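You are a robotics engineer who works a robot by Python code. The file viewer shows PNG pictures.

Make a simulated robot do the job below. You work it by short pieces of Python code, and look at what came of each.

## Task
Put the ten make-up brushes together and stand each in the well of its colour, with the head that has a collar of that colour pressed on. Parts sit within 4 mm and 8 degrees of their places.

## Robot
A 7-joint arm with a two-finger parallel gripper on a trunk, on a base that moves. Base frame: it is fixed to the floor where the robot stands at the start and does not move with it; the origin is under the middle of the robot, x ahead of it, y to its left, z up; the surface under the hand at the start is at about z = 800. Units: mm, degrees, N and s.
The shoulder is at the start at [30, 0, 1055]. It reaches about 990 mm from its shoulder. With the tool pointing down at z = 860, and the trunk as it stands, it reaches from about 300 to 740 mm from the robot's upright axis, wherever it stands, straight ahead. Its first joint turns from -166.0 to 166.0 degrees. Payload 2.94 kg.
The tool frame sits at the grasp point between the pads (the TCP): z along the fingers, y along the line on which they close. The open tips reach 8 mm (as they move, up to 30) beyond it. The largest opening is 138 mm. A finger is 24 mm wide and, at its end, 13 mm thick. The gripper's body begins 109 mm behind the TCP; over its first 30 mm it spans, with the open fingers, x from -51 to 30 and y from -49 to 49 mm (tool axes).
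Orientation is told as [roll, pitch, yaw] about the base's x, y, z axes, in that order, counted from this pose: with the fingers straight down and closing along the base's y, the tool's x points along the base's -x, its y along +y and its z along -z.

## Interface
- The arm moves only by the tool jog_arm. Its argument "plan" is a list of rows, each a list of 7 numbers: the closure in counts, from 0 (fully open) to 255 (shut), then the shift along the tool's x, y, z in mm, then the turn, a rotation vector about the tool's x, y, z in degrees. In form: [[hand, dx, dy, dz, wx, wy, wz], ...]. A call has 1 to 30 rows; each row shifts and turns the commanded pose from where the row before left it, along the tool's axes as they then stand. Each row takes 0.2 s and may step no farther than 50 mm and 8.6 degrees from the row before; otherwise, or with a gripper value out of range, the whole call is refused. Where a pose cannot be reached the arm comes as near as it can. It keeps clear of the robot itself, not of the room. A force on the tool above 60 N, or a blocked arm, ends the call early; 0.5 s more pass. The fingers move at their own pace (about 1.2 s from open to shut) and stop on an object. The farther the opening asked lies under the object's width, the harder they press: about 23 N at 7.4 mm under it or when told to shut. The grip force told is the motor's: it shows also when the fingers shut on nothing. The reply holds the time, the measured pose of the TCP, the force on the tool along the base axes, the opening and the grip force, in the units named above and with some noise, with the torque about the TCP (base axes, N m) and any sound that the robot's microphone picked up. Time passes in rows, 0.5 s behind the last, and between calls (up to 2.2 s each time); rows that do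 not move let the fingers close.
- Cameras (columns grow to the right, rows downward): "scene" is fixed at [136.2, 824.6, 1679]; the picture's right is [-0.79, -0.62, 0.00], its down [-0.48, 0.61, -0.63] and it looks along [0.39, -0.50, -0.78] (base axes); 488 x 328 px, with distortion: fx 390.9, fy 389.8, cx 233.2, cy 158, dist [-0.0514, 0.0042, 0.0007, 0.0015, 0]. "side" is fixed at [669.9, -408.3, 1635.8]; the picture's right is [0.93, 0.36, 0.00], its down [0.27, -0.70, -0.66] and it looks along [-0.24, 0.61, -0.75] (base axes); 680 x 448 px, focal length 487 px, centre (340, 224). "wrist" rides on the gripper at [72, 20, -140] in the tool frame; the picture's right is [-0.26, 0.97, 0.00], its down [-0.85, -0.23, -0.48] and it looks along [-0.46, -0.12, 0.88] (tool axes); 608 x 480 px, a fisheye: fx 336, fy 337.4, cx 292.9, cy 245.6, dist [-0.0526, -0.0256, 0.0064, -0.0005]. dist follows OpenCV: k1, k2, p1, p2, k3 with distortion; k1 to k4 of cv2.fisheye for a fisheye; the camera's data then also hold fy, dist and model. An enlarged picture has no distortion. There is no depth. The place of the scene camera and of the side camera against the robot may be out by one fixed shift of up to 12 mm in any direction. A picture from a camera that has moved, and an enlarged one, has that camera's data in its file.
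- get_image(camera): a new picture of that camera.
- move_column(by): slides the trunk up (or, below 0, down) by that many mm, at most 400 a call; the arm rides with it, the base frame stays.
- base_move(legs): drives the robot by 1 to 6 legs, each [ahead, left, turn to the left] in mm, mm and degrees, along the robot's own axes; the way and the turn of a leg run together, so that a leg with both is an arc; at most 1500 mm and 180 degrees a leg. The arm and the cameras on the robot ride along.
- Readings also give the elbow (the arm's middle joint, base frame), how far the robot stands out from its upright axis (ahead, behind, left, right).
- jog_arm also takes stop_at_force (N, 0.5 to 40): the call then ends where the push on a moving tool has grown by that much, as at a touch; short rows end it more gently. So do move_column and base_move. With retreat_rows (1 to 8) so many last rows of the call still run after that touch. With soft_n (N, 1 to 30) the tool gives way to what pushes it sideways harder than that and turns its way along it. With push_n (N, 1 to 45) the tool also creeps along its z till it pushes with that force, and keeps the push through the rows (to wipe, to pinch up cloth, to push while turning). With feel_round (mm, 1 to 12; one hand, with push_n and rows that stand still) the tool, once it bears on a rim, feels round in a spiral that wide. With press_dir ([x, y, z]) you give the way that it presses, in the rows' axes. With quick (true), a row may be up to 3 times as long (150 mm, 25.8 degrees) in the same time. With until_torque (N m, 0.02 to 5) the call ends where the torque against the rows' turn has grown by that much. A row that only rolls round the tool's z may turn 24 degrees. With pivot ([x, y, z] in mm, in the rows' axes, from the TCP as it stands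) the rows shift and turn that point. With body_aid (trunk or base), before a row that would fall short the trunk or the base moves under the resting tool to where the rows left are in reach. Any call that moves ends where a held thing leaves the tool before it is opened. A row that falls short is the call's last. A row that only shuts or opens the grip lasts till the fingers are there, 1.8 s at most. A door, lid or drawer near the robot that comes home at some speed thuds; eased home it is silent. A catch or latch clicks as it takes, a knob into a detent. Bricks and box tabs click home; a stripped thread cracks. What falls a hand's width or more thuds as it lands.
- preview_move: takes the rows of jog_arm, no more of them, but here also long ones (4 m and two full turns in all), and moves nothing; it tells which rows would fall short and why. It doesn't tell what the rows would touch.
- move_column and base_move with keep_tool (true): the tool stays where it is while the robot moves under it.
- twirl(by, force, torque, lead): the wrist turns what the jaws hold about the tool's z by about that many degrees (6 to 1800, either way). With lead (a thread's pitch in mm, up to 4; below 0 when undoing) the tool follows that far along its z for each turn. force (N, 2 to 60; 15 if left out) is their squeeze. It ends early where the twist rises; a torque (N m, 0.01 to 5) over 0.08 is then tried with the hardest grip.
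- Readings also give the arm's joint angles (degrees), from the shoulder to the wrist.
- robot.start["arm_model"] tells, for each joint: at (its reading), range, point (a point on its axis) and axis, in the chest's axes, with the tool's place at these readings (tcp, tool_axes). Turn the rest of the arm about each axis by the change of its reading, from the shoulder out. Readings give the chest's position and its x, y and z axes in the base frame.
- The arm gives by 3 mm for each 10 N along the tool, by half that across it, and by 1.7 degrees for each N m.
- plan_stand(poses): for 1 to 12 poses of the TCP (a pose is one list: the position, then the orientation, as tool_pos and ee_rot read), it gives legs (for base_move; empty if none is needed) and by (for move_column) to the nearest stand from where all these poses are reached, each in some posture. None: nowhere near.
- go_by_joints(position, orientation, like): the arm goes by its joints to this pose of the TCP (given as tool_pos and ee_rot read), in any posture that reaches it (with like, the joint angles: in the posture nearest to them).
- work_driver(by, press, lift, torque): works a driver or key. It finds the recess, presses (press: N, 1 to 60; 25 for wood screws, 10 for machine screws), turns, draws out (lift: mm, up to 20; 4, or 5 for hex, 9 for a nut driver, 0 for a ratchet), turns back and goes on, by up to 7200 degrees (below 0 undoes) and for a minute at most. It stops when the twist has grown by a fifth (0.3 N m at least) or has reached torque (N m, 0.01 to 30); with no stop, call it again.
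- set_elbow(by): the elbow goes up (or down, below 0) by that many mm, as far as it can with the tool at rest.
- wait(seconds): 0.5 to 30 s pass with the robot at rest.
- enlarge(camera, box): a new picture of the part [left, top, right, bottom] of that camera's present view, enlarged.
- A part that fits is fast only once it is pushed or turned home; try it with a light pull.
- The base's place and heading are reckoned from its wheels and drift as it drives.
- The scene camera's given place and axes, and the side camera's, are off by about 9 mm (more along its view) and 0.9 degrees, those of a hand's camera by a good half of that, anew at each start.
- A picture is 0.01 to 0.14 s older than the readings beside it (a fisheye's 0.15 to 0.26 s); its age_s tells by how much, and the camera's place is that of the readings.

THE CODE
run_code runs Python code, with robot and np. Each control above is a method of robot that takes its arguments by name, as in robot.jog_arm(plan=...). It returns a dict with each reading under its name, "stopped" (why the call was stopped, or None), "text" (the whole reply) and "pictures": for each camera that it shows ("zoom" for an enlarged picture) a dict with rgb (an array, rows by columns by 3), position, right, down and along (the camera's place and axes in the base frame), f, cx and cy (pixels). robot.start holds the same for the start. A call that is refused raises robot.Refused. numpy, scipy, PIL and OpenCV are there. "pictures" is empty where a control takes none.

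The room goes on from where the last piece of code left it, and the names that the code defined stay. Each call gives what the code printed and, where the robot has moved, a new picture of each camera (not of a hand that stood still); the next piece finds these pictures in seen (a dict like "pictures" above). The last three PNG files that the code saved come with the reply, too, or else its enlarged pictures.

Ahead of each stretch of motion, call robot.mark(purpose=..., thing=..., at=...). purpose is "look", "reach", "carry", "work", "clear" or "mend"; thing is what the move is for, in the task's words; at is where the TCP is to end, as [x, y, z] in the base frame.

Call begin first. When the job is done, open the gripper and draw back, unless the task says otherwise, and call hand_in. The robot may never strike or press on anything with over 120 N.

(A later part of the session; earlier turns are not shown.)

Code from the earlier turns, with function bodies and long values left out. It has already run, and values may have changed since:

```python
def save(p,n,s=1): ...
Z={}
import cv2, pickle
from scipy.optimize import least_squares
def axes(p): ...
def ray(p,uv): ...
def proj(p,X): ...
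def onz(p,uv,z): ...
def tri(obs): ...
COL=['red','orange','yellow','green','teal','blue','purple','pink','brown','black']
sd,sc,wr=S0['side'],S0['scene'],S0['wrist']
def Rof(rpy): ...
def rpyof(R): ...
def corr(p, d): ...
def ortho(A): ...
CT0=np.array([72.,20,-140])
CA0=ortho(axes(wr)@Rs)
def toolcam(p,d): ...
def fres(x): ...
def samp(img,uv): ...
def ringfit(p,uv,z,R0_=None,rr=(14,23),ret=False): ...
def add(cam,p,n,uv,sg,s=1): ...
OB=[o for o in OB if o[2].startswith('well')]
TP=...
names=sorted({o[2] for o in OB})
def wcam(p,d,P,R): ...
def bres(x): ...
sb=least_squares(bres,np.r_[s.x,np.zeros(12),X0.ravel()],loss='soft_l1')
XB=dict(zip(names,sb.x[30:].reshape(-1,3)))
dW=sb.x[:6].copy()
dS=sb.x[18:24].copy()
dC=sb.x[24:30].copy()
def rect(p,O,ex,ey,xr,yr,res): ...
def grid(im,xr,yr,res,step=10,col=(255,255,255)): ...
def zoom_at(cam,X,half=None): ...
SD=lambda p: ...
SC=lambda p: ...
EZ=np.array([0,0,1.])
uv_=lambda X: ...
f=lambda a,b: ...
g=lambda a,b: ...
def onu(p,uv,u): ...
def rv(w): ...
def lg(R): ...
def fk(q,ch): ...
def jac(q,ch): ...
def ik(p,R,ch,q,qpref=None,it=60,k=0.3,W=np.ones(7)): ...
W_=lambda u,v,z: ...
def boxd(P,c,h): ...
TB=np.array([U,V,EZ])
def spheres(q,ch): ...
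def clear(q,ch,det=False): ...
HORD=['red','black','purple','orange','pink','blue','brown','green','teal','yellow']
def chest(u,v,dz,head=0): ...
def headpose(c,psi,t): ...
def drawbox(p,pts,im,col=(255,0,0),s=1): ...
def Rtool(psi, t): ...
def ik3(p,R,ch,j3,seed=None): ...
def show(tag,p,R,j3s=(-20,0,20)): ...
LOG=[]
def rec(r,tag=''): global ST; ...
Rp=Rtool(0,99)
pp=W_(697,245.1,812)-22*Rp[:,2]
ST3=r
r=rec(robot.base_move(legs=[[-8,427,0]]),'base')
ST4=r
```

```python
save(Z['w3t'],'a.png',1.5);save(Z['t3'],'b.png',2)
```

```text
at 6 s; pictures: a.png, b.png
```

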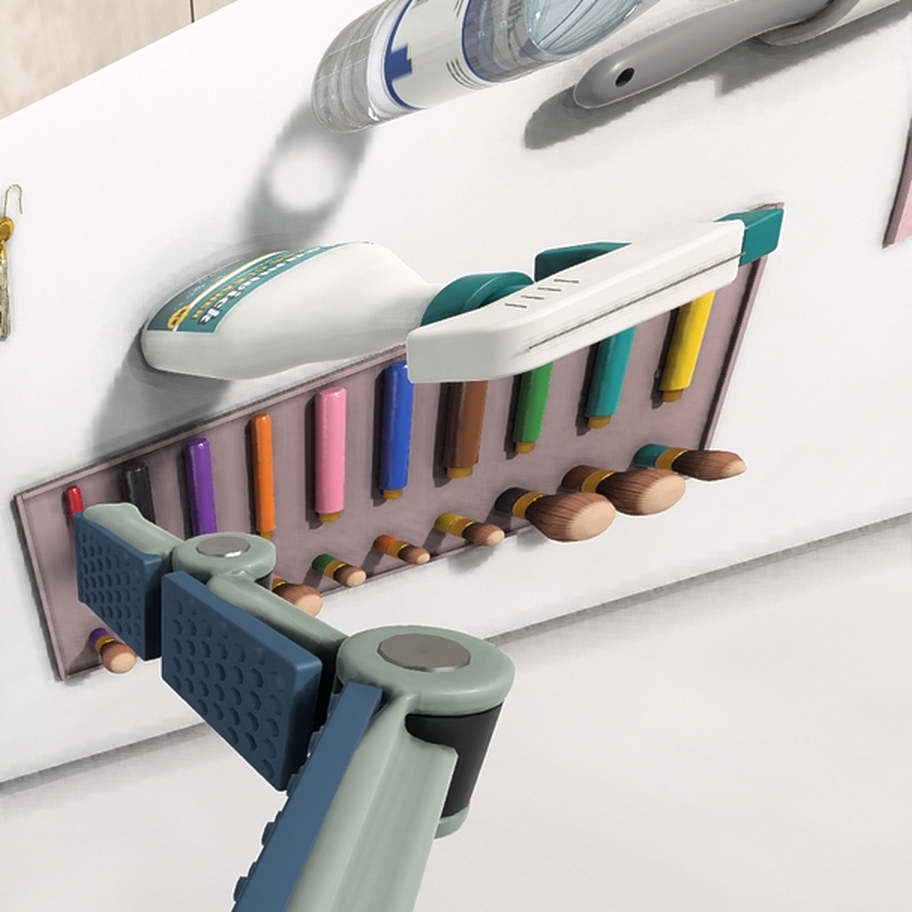

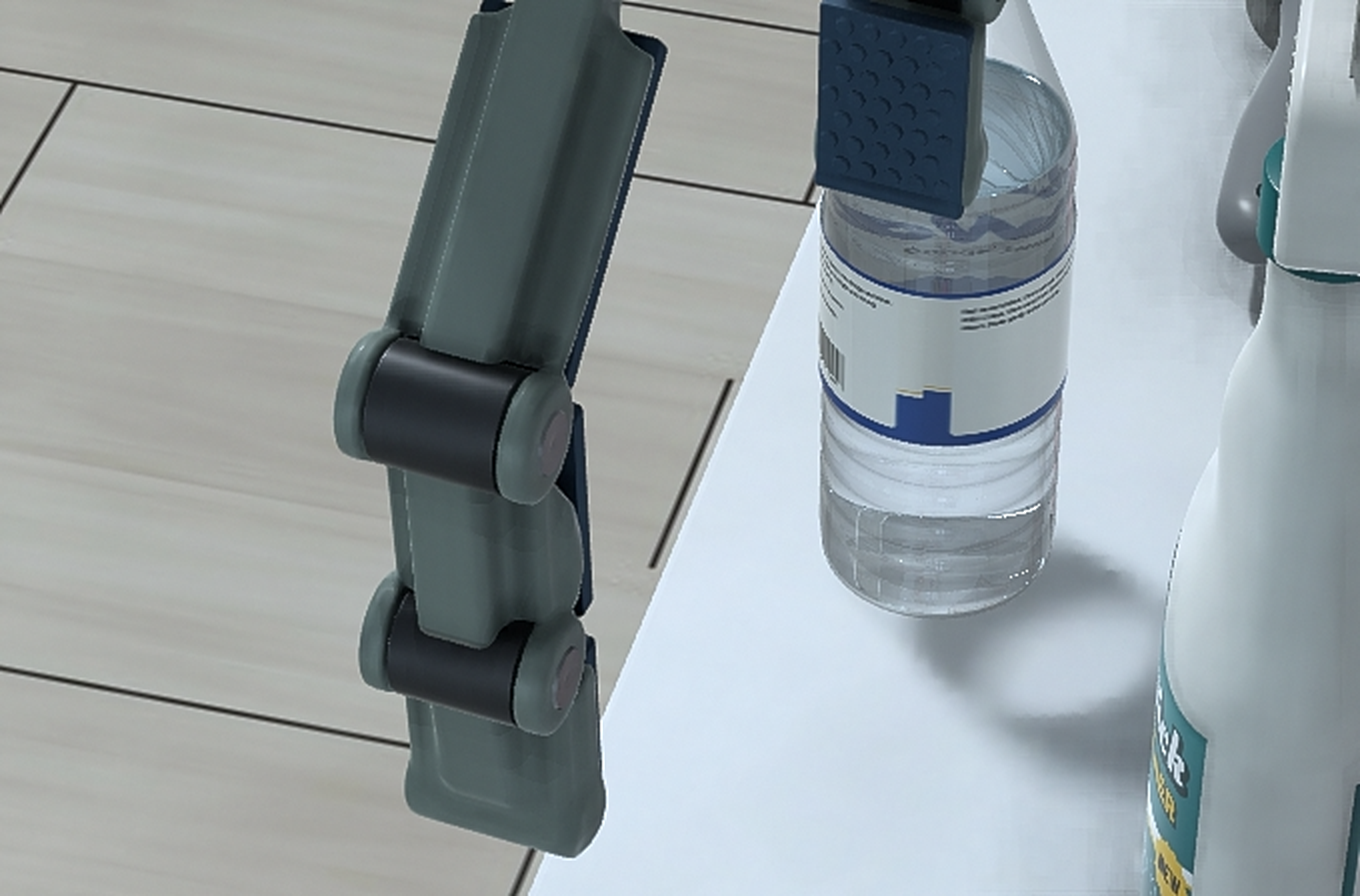

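```python
def est_pose(r,p=None):
    P=np.array(r['tool_pos']);R=Rof(r['ee_rot'])
    if p is not None:
        R2=ortho(axes(p)).T@CA0; R=rv(0.5*lg(R2@R.T))@R
        P=(P+np.array(p['position'])-R@CT0)/2
    return P,R
VW={'v0':est_pose(robot.start,wr)+(True,),'v3':est_pose(ST3,Z['w3'])+(True,),'v4':est_pose(ST4,Z['w4'])+(False,)}
strip=lambda p:{k:v for k,v in p.items() if k!='rgb'}
# observations: (camera, picture, view or None, point name, side sign or 0 for world points, uv, sigma)
O2=[(c,strip(p),'v0' if c=='wrist' else None,n,0,uv,sg) for c,p,n,uv,sg in OB]
def ad(cam,p,v,n,uv,sg,s=1,sign=0): O2.append((cam,strip(p),v,n,sign,(np.array(uv,float)+.5)/s-.5,sg))
for c,p,n,s_,uv,sc_,sg in TP: ad(c,p,'v0',n,uv,sg,sc_,s_)
for n,s_,uv,sg in[('p2m',-1,(555,441),1),('p1m',-1,(568,677),1),('tp',1,(816,183),1.5),('tm',1,(960,218),1.5)]: ad('side',Z['t3'],'v3',n,uv,sg,2,s_)
for n,s_,uv,sg in[('p2',1,(435,610),1),('p1',1,(457,718),1),('p1',-1,(852,384),1),('tp',-1,(823,501),1.5),('tm',-1,(759,469),1.5),
   ('sa',1,(543,372),.5),('sb',1,(409,300),.5),('sc',1,(525,217),.5),('sd',1,(384,146),.5)]: ad('scene',Z['t4'],'v4',n,uv,sg,2.5,s_)
for n,uv in dict(sa=(534,789),sb=(796,862),sc=(518,569),sd=(793,642)).items(): ad('side',Z['h1'],'v0',n,uv,.5,2,-1)
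for n,uv in dict(sa=(286,236),sb=(90,157),sc=(330,21)).items(): ad('scene',Z['h2'],'v0',n,uv,.5,2,1)
def addwells(p,v,cs=COL,sg=0.3,init=None):
    q=wcam(p,dW,*VW[v][:2]) if v else p
    for c in cs:
        uv0=proj(q,XB['well_'+c])[0] if init is None else np.array(init[c])
        uv,R,e=ringfit(q,uv0,XB['well_'+c][2],R0_=14.8+0.5*COL.index(c))
        O2.append(('wrist',strip(p),v,'well_'+c,0,uv,sg));print(c,(uv-uv0).round(1),round(R,2),round(e,2),end='; ')
    print()
addwells(Z['w3'],'v3',init=dict(zip(COL,[(433,166),(357,236),(286,301),(222,360),(162,415),(498,251),(423,315),(353,373),(289,427),(229,478)])))
addwells(Z['w4w'],'v4',init=dict(zip(COL,np.array([(507,456),(445,529),(388,598),(336,662),(286,722),(621,546),(558,613),(499,675),(445,735),(394,789)])/1.5)))
ad('wrist',Z['w3'],'v3','ear1',(553,524),1);ad('wrist',Z['w4w'],'v4','ear2',(722,249),1,1.5);ad('wrist',Z['w4'],'v4','ear1',(151,475),1,1.5)
ad('wrist',Z['w4'],'v4','cornFL',(819,61),1.5,1.5);ad('wrist',Z['w3t'],'v3','cornNL',(14,495),1.5,1.5);ad('wrist',Z['w3t'],'v3','cornNR',(62,680),1.5,1.5)
for c,uv in dict(purple=(134,785),blue=(255,739),red=(378,685),pink=(503,674),green=(631,602),orange=(766,560),yellow=(907,519),black=(1066,499)).items(): ad('wrist',Z['w4h'],'v4','t_'+c,uv,1.5,2)
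ad('wrist',Z['w3t'],'v3','t_teal',(745,467),2,1.5)
def wellgrid(g):
    a=np.array([np.cos(g[3]),np.sin(g[3]),0]);b=np.array([-a[1],a[0],0])
    return {'well_'+c:g[:3]+a*g[4]*(i%5)+b*g[5]*(i//5) for i,c in enumerate(COL)}
def toolpts(f,sc_):
    g,w,zt,zb,z3_,z4,xp,y1,za,y2,zb2,g2=f[6:]
    return dict(tp=(w,g,zt),tm=(-w,g,zt),p1=(xp,y1,za),p2=(xp,y2,zb2),p1m=(-xp,y1,za),p2m=(-xp,y2,zb2),sa=(sc_[0],sc_[1],sc_[2]),sb=(-sc_[0],sc_[1],sc_[2]),sc=(sc_[0],sc_[1],sc_[3]),sd=(-sc_[0],sc_[1],sc_[3]))
CAL=dict(f=sb.x[:18].copy(),ds=dS.copy(),dc=dC.copy(),odo=np.zeros(3),scr=np.array([22,49,-120,-165.]),g=np.r_[XB['well_red'],np.radians(-64.7),62.4,66.6],dv={},X={n:XB[n].copy() for n in names if not n.startswith('well')})
def vpose(v,dv,odo):
    P,R,early=VW[v];P=P+dv[:3];R=rv(np.radians(dv[3:]))@R
    if early: Rz=rv(EZ*np.radians(odo[2]));P=Rz@P+[odo[0],odo[1],0];R=Rz@R
    return P,R
def runBA(verbose=True):
    global dW,dS,dC
    vs=list(VW);pn=list(CAL['X'])
    x0=np.r_[CAL['f'],CAL['ds'],CAL['dc'],CAL['odo'],CAL['scr'],CAL['g'],np.ravel([CAL['dv'].get(v,np.zeros(6)) for v in vs]),np.ravel([CAL['X'][n] for n in pn])]
    groups={}
    for o in O2: groups.setdefault((o[0],o[2],o[1]['f'],o[1]['cx'],o[1]['cy']),[]).append(o)
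    def unpack(x):
        k=43+6*len(vs)
        return dict(f=x[:18],ds=x[18:24],dc=x[24:30],odo=x[30:33],scr=x[33:37],g=x[37:43],dv=dict(zip(vs,x[43:k].reshape(-1,6))),X=dict(zip(pn,x[k:].reshape(-1,3))))
    def res(x,det=False):
        C=unpack(x);X=dict(C['X']);X.update(wellgrid(C['g']));tp=toolpts(C['f'],C['scr'])
        r=[fres(C['f'])];po={v:vpose(v,C['dv'][v],C['odo']) for v in vs}
        for (c,v,*_),os_ in groups.items():
            p=os_[0][1];cam=wcam(p,C['f'][:6],*po[v]) if c=='wrist' else corr(p,C['ds'] if c=='side' else C['dc'])
            Pts=[X[o[3]] if o[4]==0 else po[v][0]+po[v][1]@(np.array(tp[o[3]])*[1,o[4],1]) for o in os_]
            e=(proj(cam,Pts)-[o[5] for o in os_])/np.array([o[6] for o in os_])[:,None];r.append(e.ravel())
            if det:
                for o,ee in zip(os_,e):
                    if abs(ee).max()>2.5:print('  big',c,v,o[3],ee*o[6])
        cz=np.array([X[n][2] for n in pn if n.startswith('corn')]); r.append((cz-cz.mean())/0.4);r.append([(X['ear1'][2]-X['ear2'][2])/1])
        for d in(C['ds'],C['dc']): r+=[d[:3]/10,d[3:]/0.7]
        r.append(C['odo']/[8,8,0.6])
        for v in vs:r.append(C['dv'][v]/[.6,.6,.6,.06,.06,.06])
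        return np.concatenate(r)
    s=least_squares(res,x0,loss='soft_l1',x_scale='jac',max_nfev=25);CAL.update(unpack(s.x))
    sg=unpack(np.sqrt(np.diag(np.linalg.inv(s.jac.T@s.jac))))
    dW=CAL['f'][:6];dS=CAL['ds'];dC=CAL['dc'];XB.update(CAL['X']);XB.update(wellgrid(CAL['g']))
    if verbose:
        print('cost',s.cost,len(s.fun));res(s.x,True)
        for k in('f','ds','dc','odo','scr','g'):print(k,CAL[k],'+-',sg[k])
        for v in vs:print(v,CAL['dv'][v])
runBA()
for n in sorted(XB):print(n,uv_(XB[n]))
```

```text
red [-0.7  0.2] 14.71 0.04; orange [-0.8  0.2] 15.23 0.03; yellow [ 0.1 -0.4] 15.67 0.04; green [-0.6  0. ] 16.19 0.05; teal [-0.4  0. ] 16.66 0.04; blue [-0.7  0.8] 17.23 0.05; purple [-0.7 -0. ] 17.71 0.05; pink [0.  0.3] 18.23 0.06; brown [-0.1  0.3] 18.67 0.05; black [ 0.2 -0.5] 19.14 0.06; 
red [-0.7  0. ] 14.59 0.06; orange [-0.2  0.5] 15.09 0.07; yellow [-0.3  0.2] 15.53 0.09; green [-0.9  0.1] 16.07 0.06; teal [-0.5 -0.3] 16.52 0.06; blue [-0.8  0.4] 17.1 0.07; purple [-0.5  0.6] 17.57 0.07; pink [-0.1  1. ] 18.09 0.12; brown [-0.4  0.1] 18.55 0.08; black [-0.5  0.6] 19.0 0.1; 
cost 49.14411701008055 347
  big scene None cornNR [-17.32  -4.47]
  big scene None cornFL [-4.35  0.66]
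  big wrist v0 cornNL [0.07 6.26]
f [ -1.93  -0.88   3.86   0.23   0.09  -0.31  70.53  11.67   7.16 -27.   -33.21 -67.14  13.46  83.02 -30.59  83.97 -70.78  71.3 ] +- [0.49 0.29 1.37 0.07 0.08 0.04 0.5  0.16 1.06 1.22 1.22 1.24 0.24 0.5  1.16 0.52 1.21 0.52]
ds [-3.88 -6.99  3.27  0.02 -0.1   0.33] +- [1.87 4.67 2.86 0.07 0.08 0.08]
dc [  1.24  -5.94 -18.79   0.9   -0.31   0.14] +- [2.05 2.12 2.89 0.06 0.09 0.09]
odo [-0.3  -1.13 -0.03] +- [1.07 2.34 0.08]
scr [  21.12   47.12 -123.37 -165.82] +- [0.13 0.63 1.32 1.42]
g [439.29  96.91 843.63  -1.13  62.35  66.38] +- [1.   2.08 1.98 0.   0.32 0.34]
v0 [-0.27 -0.21  0.09  0.05 -0.07 -0.01]
v3 [ 0.27  0.2  -0.22  0.   -0.    0.01]
v4 [ 0.01  0.05  0.14 -0.13  0.03  0.  ]
cornFL [606.18 704.64 807.44]
cornFR [816.21 704.34 807.49]
cornNL [604.03 142.48 807.31]
cornNR [815.07 144.47 807.44]
ear1 [749.74  38.54 799.07]
ear2 [404.91 183.38 798.98]
t_black [778.21 553.78 870.75]
t_blue [777.61 242.28 853.78]
t_brown [777.73 606.72 866.88]
t_green [778.63 398.41 845.83]
t_orange [778.27 450.74 846.79]
t_pink [777.6  346.22 864.2 ]
t_purple [777.69 189.75 856.96]
t_red [778.32 293.92 843.58]
t_teal [778.52 660.15 864.52]
t_yellow [779.   502.93 851.21]
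well_black [ 588.42 -174.55  843.63]
well_blue [511.    62.53 843.63]
well_brown [ 569.07 -115.28  843.63]
well_green [ 505.96 -135.89  843.63]
well_orange [467.25 -17.34 843.63]
well_pink [549.71 -56.01 843.63]
well_purple [530.35   3.26 843.63]
well_red [447.89  41.93 843.63]
well_teal [ 525.32 -195.16  843.63]
well_yellow [486.61 -76.62 843.63]
at 6 s; pictures: none, as the robot has not moved
```

```python
from scipy.interpolate import BSpline
CMD=list(est_pose(ST4,Z['w4']));HAND=0
CH=(np.array([-7.3,425,1184.8]),np.eye(3))
def curve(ctrl,n=400,k=3):
    R0_=ctrl[0][1];Y=np.array([np.r_[p,lg(R0_.T@R)] for p,R in ctrl]);m=len(Y);k=min(k,m-1)
    t=np.r_[np.zeros(k),np.linspace(0,1,m-k+1),np.ones(k)];return BSpline(t,Y,k)(np.linspace(0,1,n)),R0_
def sample(ctrl,v=42,w=7.5,acc=0.3,k=3,v0=0,v1=0):
    Y,R0_=curve(ctrl,k=k);d=np.diff(Y,axis=0)
    ds=np.maximum(np.linalg.norm(d[:,:3],axis=1)/v,np.degrees(np.linalg.norm(d[:,3:],axis=1))/w)+1e-9
    s=np.r_[0,np.cumsum(ds)];sm=(s[1:]+s[:-1])/2
    sp=np.minimum(1,np.minimum(np.sqrt(v0**2+2*acc*sm),np.sqrt(v1**2+2*acc*(s[-1]-sm))))
    T=np.r_[0,np.cumsum(ds/sp)];N=max(1,int(np.ceil(T[-1])))
    Ys=np.array([np.interp(np.linspace(0,T[-1],N+1)[1:],T,Y[:,j]) for j in range(6)]).T
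    return [(y[:3],R0_@rv(y[3:])) for y in Ys]
def mkrows(poses,hands):
    p,R=CMD;rows=[]
    if np.isscalar(hands):hands=[hands]*len(poses)
    for (p2,R2),h in zip(poses,hands):
        rows.append([int(round(h))]+[round(float(a),3) for a in np.r_[R.T@(p2-p),np.degrees(lg(R.T@R2))]]);p,R=p2,R2
    return rows
def simulate(poses,q=None,j3s=(None,-22,22)):
    out=[]
    for j3 in j3s:
        qq=np.array(ST['joint angles'] if q is None else q,float);cl=[];em=0
        for p,R in poses:
            if j3 is None: qq,e=ik(p,R,CH,qq,it=20)
            else:
                s=qq.copy();s[2]=j3;qq,e=ik(p,R,CH,qq,s,it=16,k=0.15,W=np.array([0,0,1,0,0,0,0]))
            cl.append(clear(qq,CH,True));em=max(em,e)
        out.append((j3,{k:int(min(c[k] for c in cl)) for k in cl[0]},round(em,1),qq.round().astype(int).tolist()))
    for o in out:print('  sim',*o)
    return out
def go(poses,hands,tag='',**kw):
    global HAND
    rows=mkrows(poses,hands);r=robot.jog_arm(plan=rows,**kw);rec(r,tag)
    if r['stopped'] is None: CMD[:]=poses[-1]
    HAND=rows[-1][0]
    P,R=est_pose(r,r['pictures'].get('wrist'))
    print('   meas-cmd uvz',uv_(P-CMD[0]),'rot',np.degrees(uv_(lg(R@CMD[1].T))),'chest',r['chest position'])
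    return r
def check(poses,hands=None):
    print('  rows',len(poses),robot.preview_move(plan=mkrows(poses,HAND if hands is None else hands))['text'])
VH=lambda c:189.8+52.25*HORD.index(c)
TILT=dict(zip(HORD,[7,9,11,11,11,11,11,10,9,7]))
FLOOR=803.
def handle_grasp(c,du=0,dv=0,clr=2.0):
    R=Rtool(0,90+TILT[c]);a=np.radians(TILT[c])
    tip=W_(696+du,VH(c)+dv,FLOOR+clr+12*np.sin(a));return tip-29.5*R[:,2],R
pg,Rg=handle_grasp('black');pre=pg-50*Rg[:,2]*[0,0,1]
ctrl=[tuple(CMD),(W_(640,400,1190),Rtool(-4,90)),(W_(690,300,1050),Rtool(0,92)),(pre+EZ*50,Rg),(pre,Rg)]
ps=sample(ctrl);simulate(ps);check(ps)
print([uv_(p).round().tolist() for p,R in ps])
```

```text
sim None {'spray': 83, 'water': 169, 'wall': 129, 'shelf': -84} 0.0 [8, 73, -1, 39, -2, 76, -14]
  sim -22 {'spray': 82, 'water': 169, 'wall': 129, 'shelf': -84} 0.0 [1, 75, -22, 39, 19, 77, -21]
  sim 22 {'spray': 81, 'water': 169, 'wall': 129, 'shelf': -84} 0.0 [15, 74, 21, 39, -23, 78, -7]
  rows 14 every row is in reach
[[524.0, 423.0, 1199.0], [544.0, 419.0, 1196.0], [575.0, 409.0, 1188.0], [609.0, 393.0, 1173.0], [638.0, 374.0, 1149.0], [658.0, 353.0, 1120.0], [672.0, 330.0, 1088.0], [681.0, 309.0, 1053.0], [688.0, 288.0, 1018.0], [694.0, 269.0, 982.0], [698.0, 253.0, 944.0], [700.0, 245.0, 913.0], [701.0, 242.0, 893.0], [701.0, 242.0, 885.0]]
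at 6 s; pictures: scene, wrist, side
```

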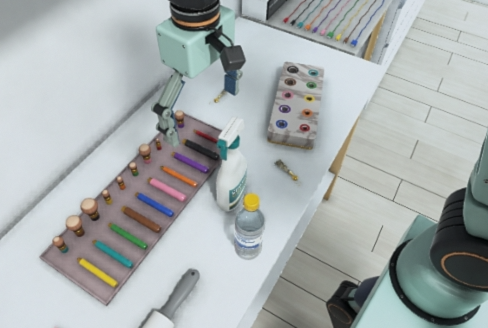

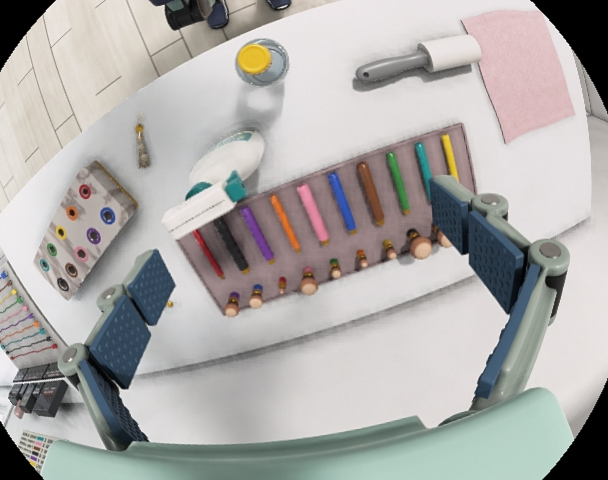

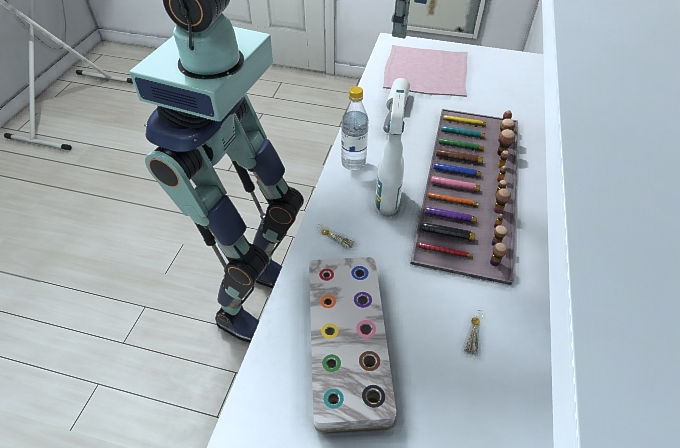

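```python
def clear(q,ch,det=False):
    S=spheres(q,ch);P=S[:,:3]@TB.T;r=S[:,3]
    a=(606+(1640-P[:,2])/2.98-P[:,0])*0.948;b=1370-P[:,2]
    d=dict(spray=min((boxd(P,np.array([520,319,890]),np.array([28,50,95]))-r).min(),(boxd(P,np.array([520,330,1020]),np.array([18,50,50]))-r).min()),
     water=min((boxd(P,np.array([413,428,880]),np.array([33,33,95]))-r).min(),(boxd(P,np.array([413,428,990]),np.array([17,17,27]))-r).min()),
     wall=(935-P[:,0]-r).min(),shelf=(np.maximum(a,b)-r).min())
    return d if det else min(d.values())
def spheres(q,ch):
    p,R,P,A=fk(q,ch); S=[]
    for a in np.linspace(0,1,12): S.append((*(P[3]*(1-a)+P[5]*a),58))
    S.append((*P[5],62))
    for z in(-240,-210,-185):S.append((*(p+R@[0,0,z]),45))
    for z in(-160,-128):
        for y in(-25,25):
            for x in(5,-25):S.append((*(p+R@[x,y,z]),32))
    S.append((*(p+R@[80,21,-156]),24))
    for z in(-90,-60,-30,0,18):
        for y in(-26,26):S.append((*(p+R@[0,y,z]),18))
    return np.array(S)
ctrl=[tuple(CMD),(W_(630,415,1150),Rtool(-5,72)),(W_(710,340,1010),Rtool(-2,76)),(pre+EZ*60,Rtool(0,96)),(pre,Rg)]
ps=sample(ctrl);o=simulate(ps);check(ps)
if min(min(x[1].values()) for x in o)>30:
    r=go(ps,195,'pre black')
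    Z['a']=robot.enlarge(camera='wrist',box=[130,40,450,360])['pictures']['zoom'];save(Z['a'],'a.png',1.5)
```

```text
sim None {'spray': 71, 'water': 167, 'wall': 129, 'shelf': 16} 0.0 [8, 73, 0, 39, -2, 76, -14]
  sim -22 {'spray': 71, 'water': 167, 'wall': 129, 'shelf': 16} 0.0 [1, 75, -22, 39, 19, 77, -21]
  sim 22 {'spray': 71, 'water': 167, 'wall': 129, 'shelf': 16} 0.0 [15, 74, 21, 39, -23, 78, -7]
  rows 14 every row is in reach
at 6 s; pictures: scene, wrist, side
```

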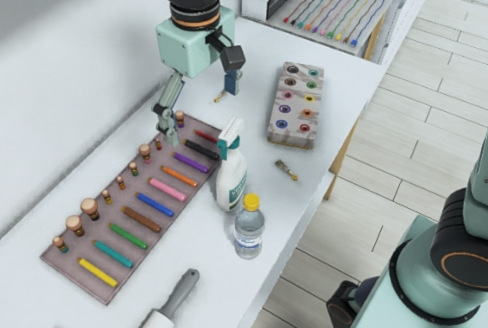

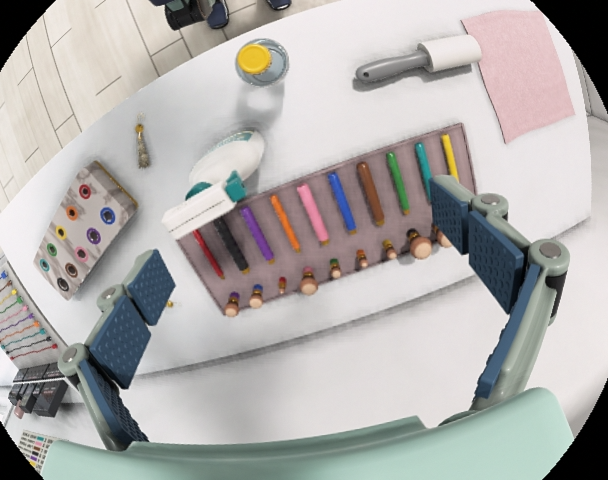

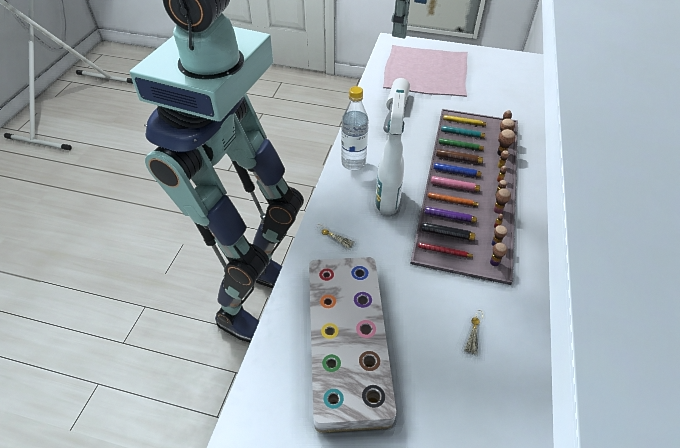

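```python
ctrl=[tuple(CMD),(W_(625,420,1140),Rtool(-5,70)),(W_(705,350,985),Rtool(-2,72)),(pre+EZ*45,Rtool(0,93)),(pre,Rg)]
ps=sample(ctrl);o=simulate(ps);check(ps)
if min(min(x[1].values()) for x in o)>25:
    r=go(ps,195,'pre black')
    Z['a']=robot.enlarge(camera='wrist',box=[130,40,450,360])['pictures']['zoom'];save(Z['a'],'a.png',1.5)
```

```text
sim None {'spray': 50, 'water': 166, 'wall': 129, 'shelf': 44} 0.0 [8, 73, 0, 39, -3, 76, -14]
  sim -22 {'spray': 50, 'water': 166, 'wall': 129, 'shelf': 44} 0.0 [1, 75, -22, 39, 19, 77, -21]
  sim 22 {'spray': 50, 'water': 166, 'wall': 129, 'shelf': 44} 0.0 [14, 74, 21, 39, -23, 78, -7]
  rows 14 every row is in reach
pre black | t 9.5 stop None uvz [699.62 241.87 886.9 ] rot [0.1, 9.0, 6.8] F [-0.2, 0.2, -0.3] gap 32.2 grip 0.0 q [7.9, 73.1, 0.4, 39.2, -2.7, 76.4, -13.9]
   meas-cmd uvz [-1.   -0.18  1.5 ] rot [ 0.1  -0.   -0.31] chest [-6.9, 423.8, 1184.5]
at 10 s; pictures: scene, wrist, side, a.png
```

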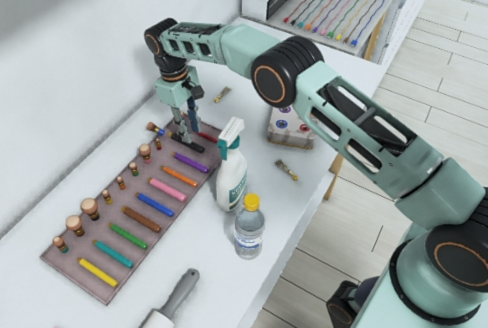

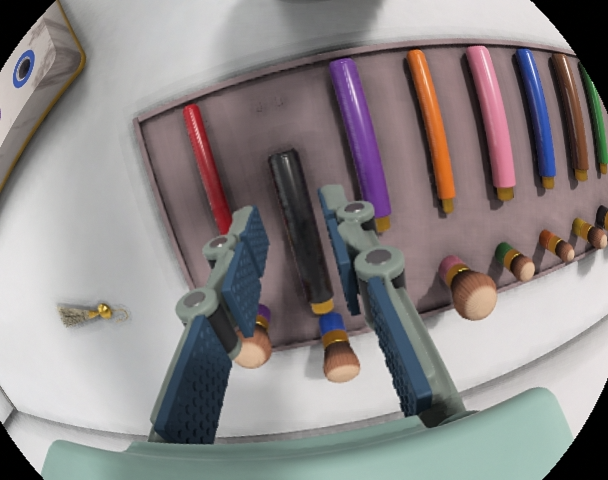

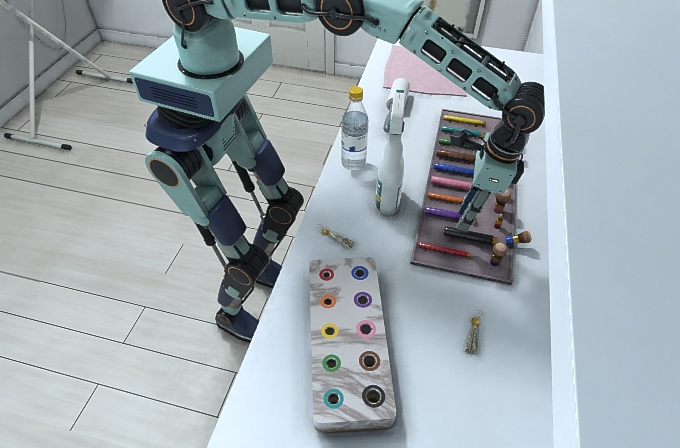

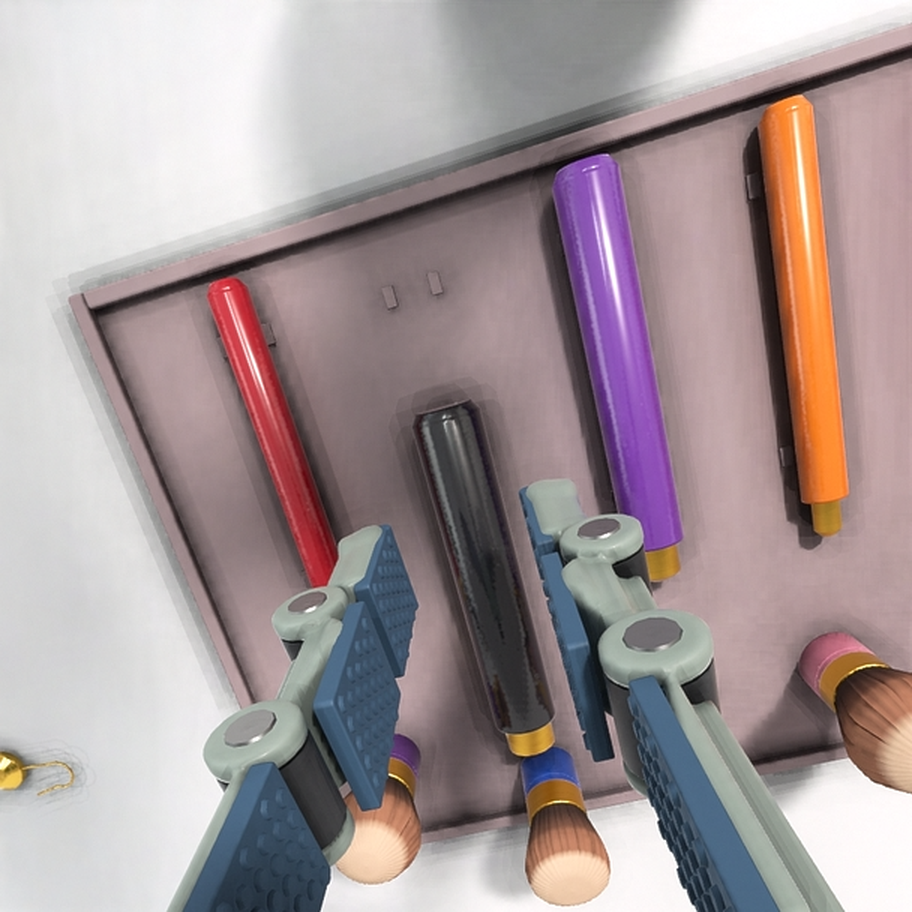

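```python
print(ST['text'])
Z['b1']=robot.enlarge(camera='side',box=[430,200,543,275])['pictures']['zoom']
Z['b2']=robot.enlarge(camera='scene',box=[135,100,225,165])['pictures']['zoom']
Z['b3']=robot.enlarge(camera='wrist',box=[270,280,390,400])['pictures']['zoom']
save(Z['b1'],'a.png',2);save(Z['b2'],'b.png',2.5);save(Z['b3'],'c.png',1.5)
```

```text
time_s: 9.5
tool_pos: [664.4, 326.4, 886.9]
ee_rot: [0.1, 9.0, 6.8]
wrist_force: [-0.2, 0.2, -0.3]
moment: [-0.01, -0.01, 0.0]
finger_gap: 32.2
grip_force: 0.0
joint angles: [7.9, 73.1, 0.4, 39.2, -2.7, 76.4, -13.9]
elbow: [374.5, 376.0, 1256.4]
joints allow a turn about the tool's z of: [200.0, -170.0]
trunk travel left (down, up): [-404.0, 49.0]
robot x, y, heading: [-8.2, 426.5, 0.0]
stands out: [759.0, 283.0, 283.0, 283.0]
chest position: [-6.9, 423.8, 1184.5]
chest axes: [[1.0, -0.0008, 0.0002], [0.0008, 1.0, 0.0], [-0.0002, 0.0, 1.0]]
at 10 s; pictures: a.png, b.png, c.png
```

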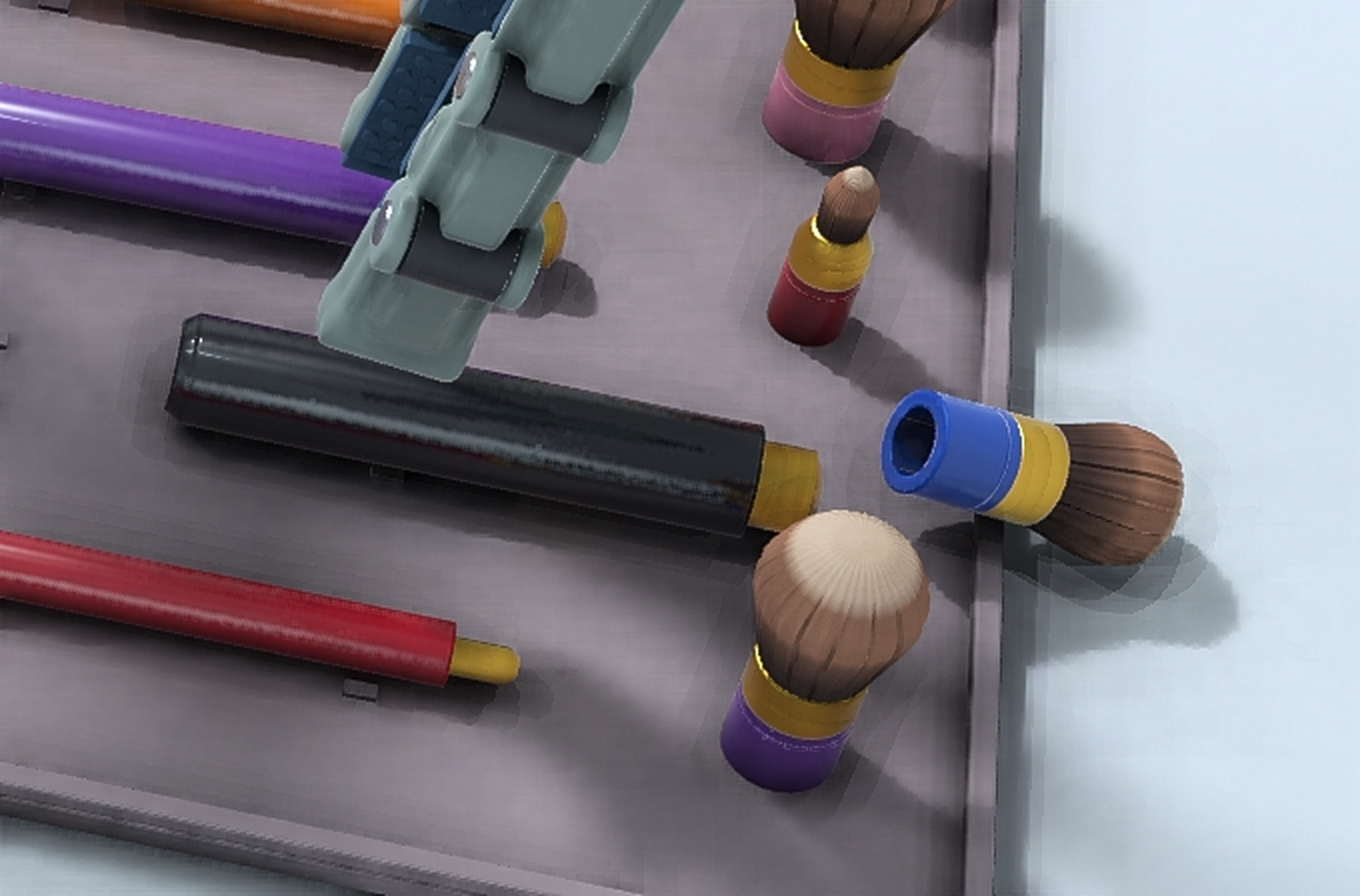

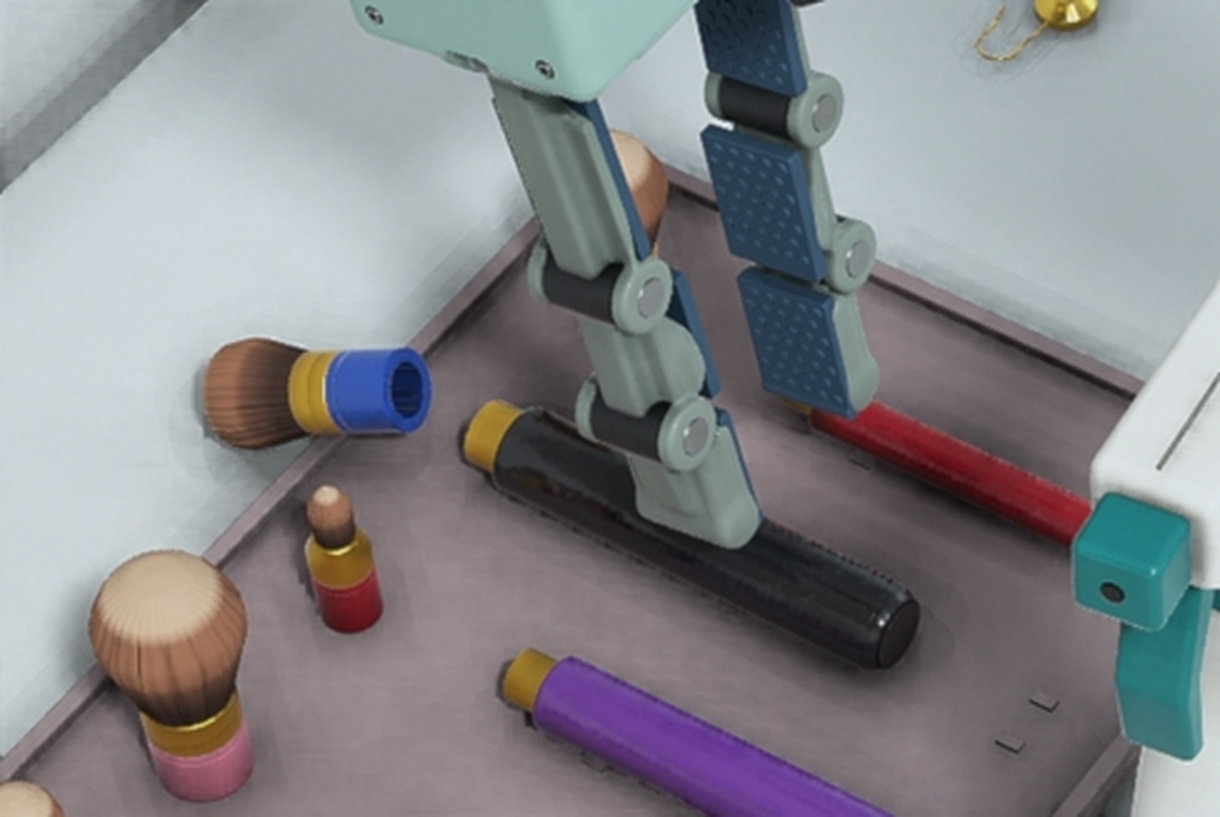

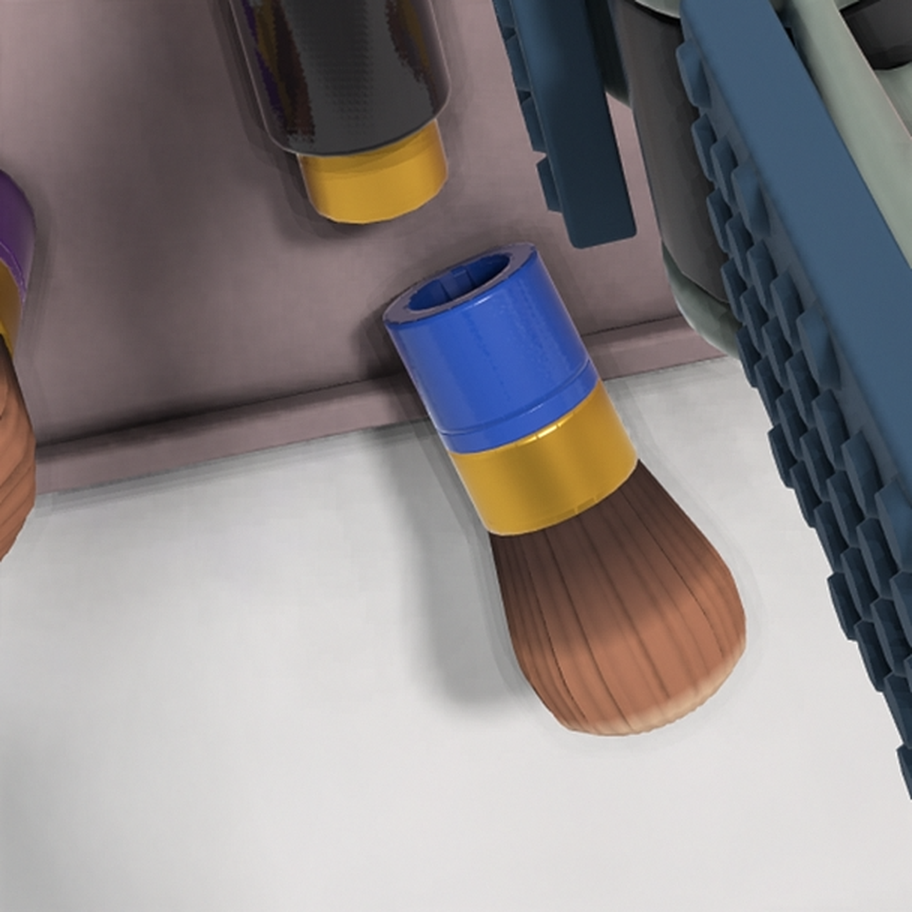

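```python
ST5=ST;VW['v5']=est_pose(ST,Z['a'])+(False,)
Z['a2']=robot.enlarge(camera='wrist',box=[400,30,608,330])['pictures']['zoom']
Z['a3']=robot.enlarge(camera='wrist',box=[0,10,140,340])['pictures']['zoom']
Z['a4']=robot.enlarge(camera='side',box=[440,140,553,225])['pictures']['zoom']
Z['a5']=robot.enlarge(camera='scene',box=[135,60,225,120])['pictures']['zoom']
def overlay(p,pts,s=1.5):
    im=cv2.resize(p['rgb'],None,fx=s,fy=s,interpolation=cv2.INTER_CUBIC)
    for u in (proj(p,pts)+.5)*s-.5:
        if np.all(np.abs(u)<1e4):cv2.drawMarker(im,(int(round(u[0])),int(round(u[1]))),(255,0,0),cv2.MARKER_CROSS,7,1)
    return im
WC=lambda p,v:wcam(p,dW,*vpose(v,CAL['dv'].get(v,np.zeros(6)),CAL['odo']))
allp=[XB[n] for n in XB]
save(np.hstack([overlay(WC(Z['a2'],'v5'),allp),overlay(WC(Z['a3'],'v5'),allp)]),'a.png')
tp=toolpts(CAL['f'],CAL['scr']);P5,R5=VW['v5'][:2]
scr=lambda s_:[P5+R5@(np.array(tp[n])*[1,s_,1]) for n in('sa','sb','sc','sd')]
save(overlay(SD(Z['a4']),scr(-1),2),'b.png');save(overlay(SC(Z['a5']),scr(1),2.5),'c.png')
```

```text
at 10 s; pictures: a.png, b.png, c.png
```

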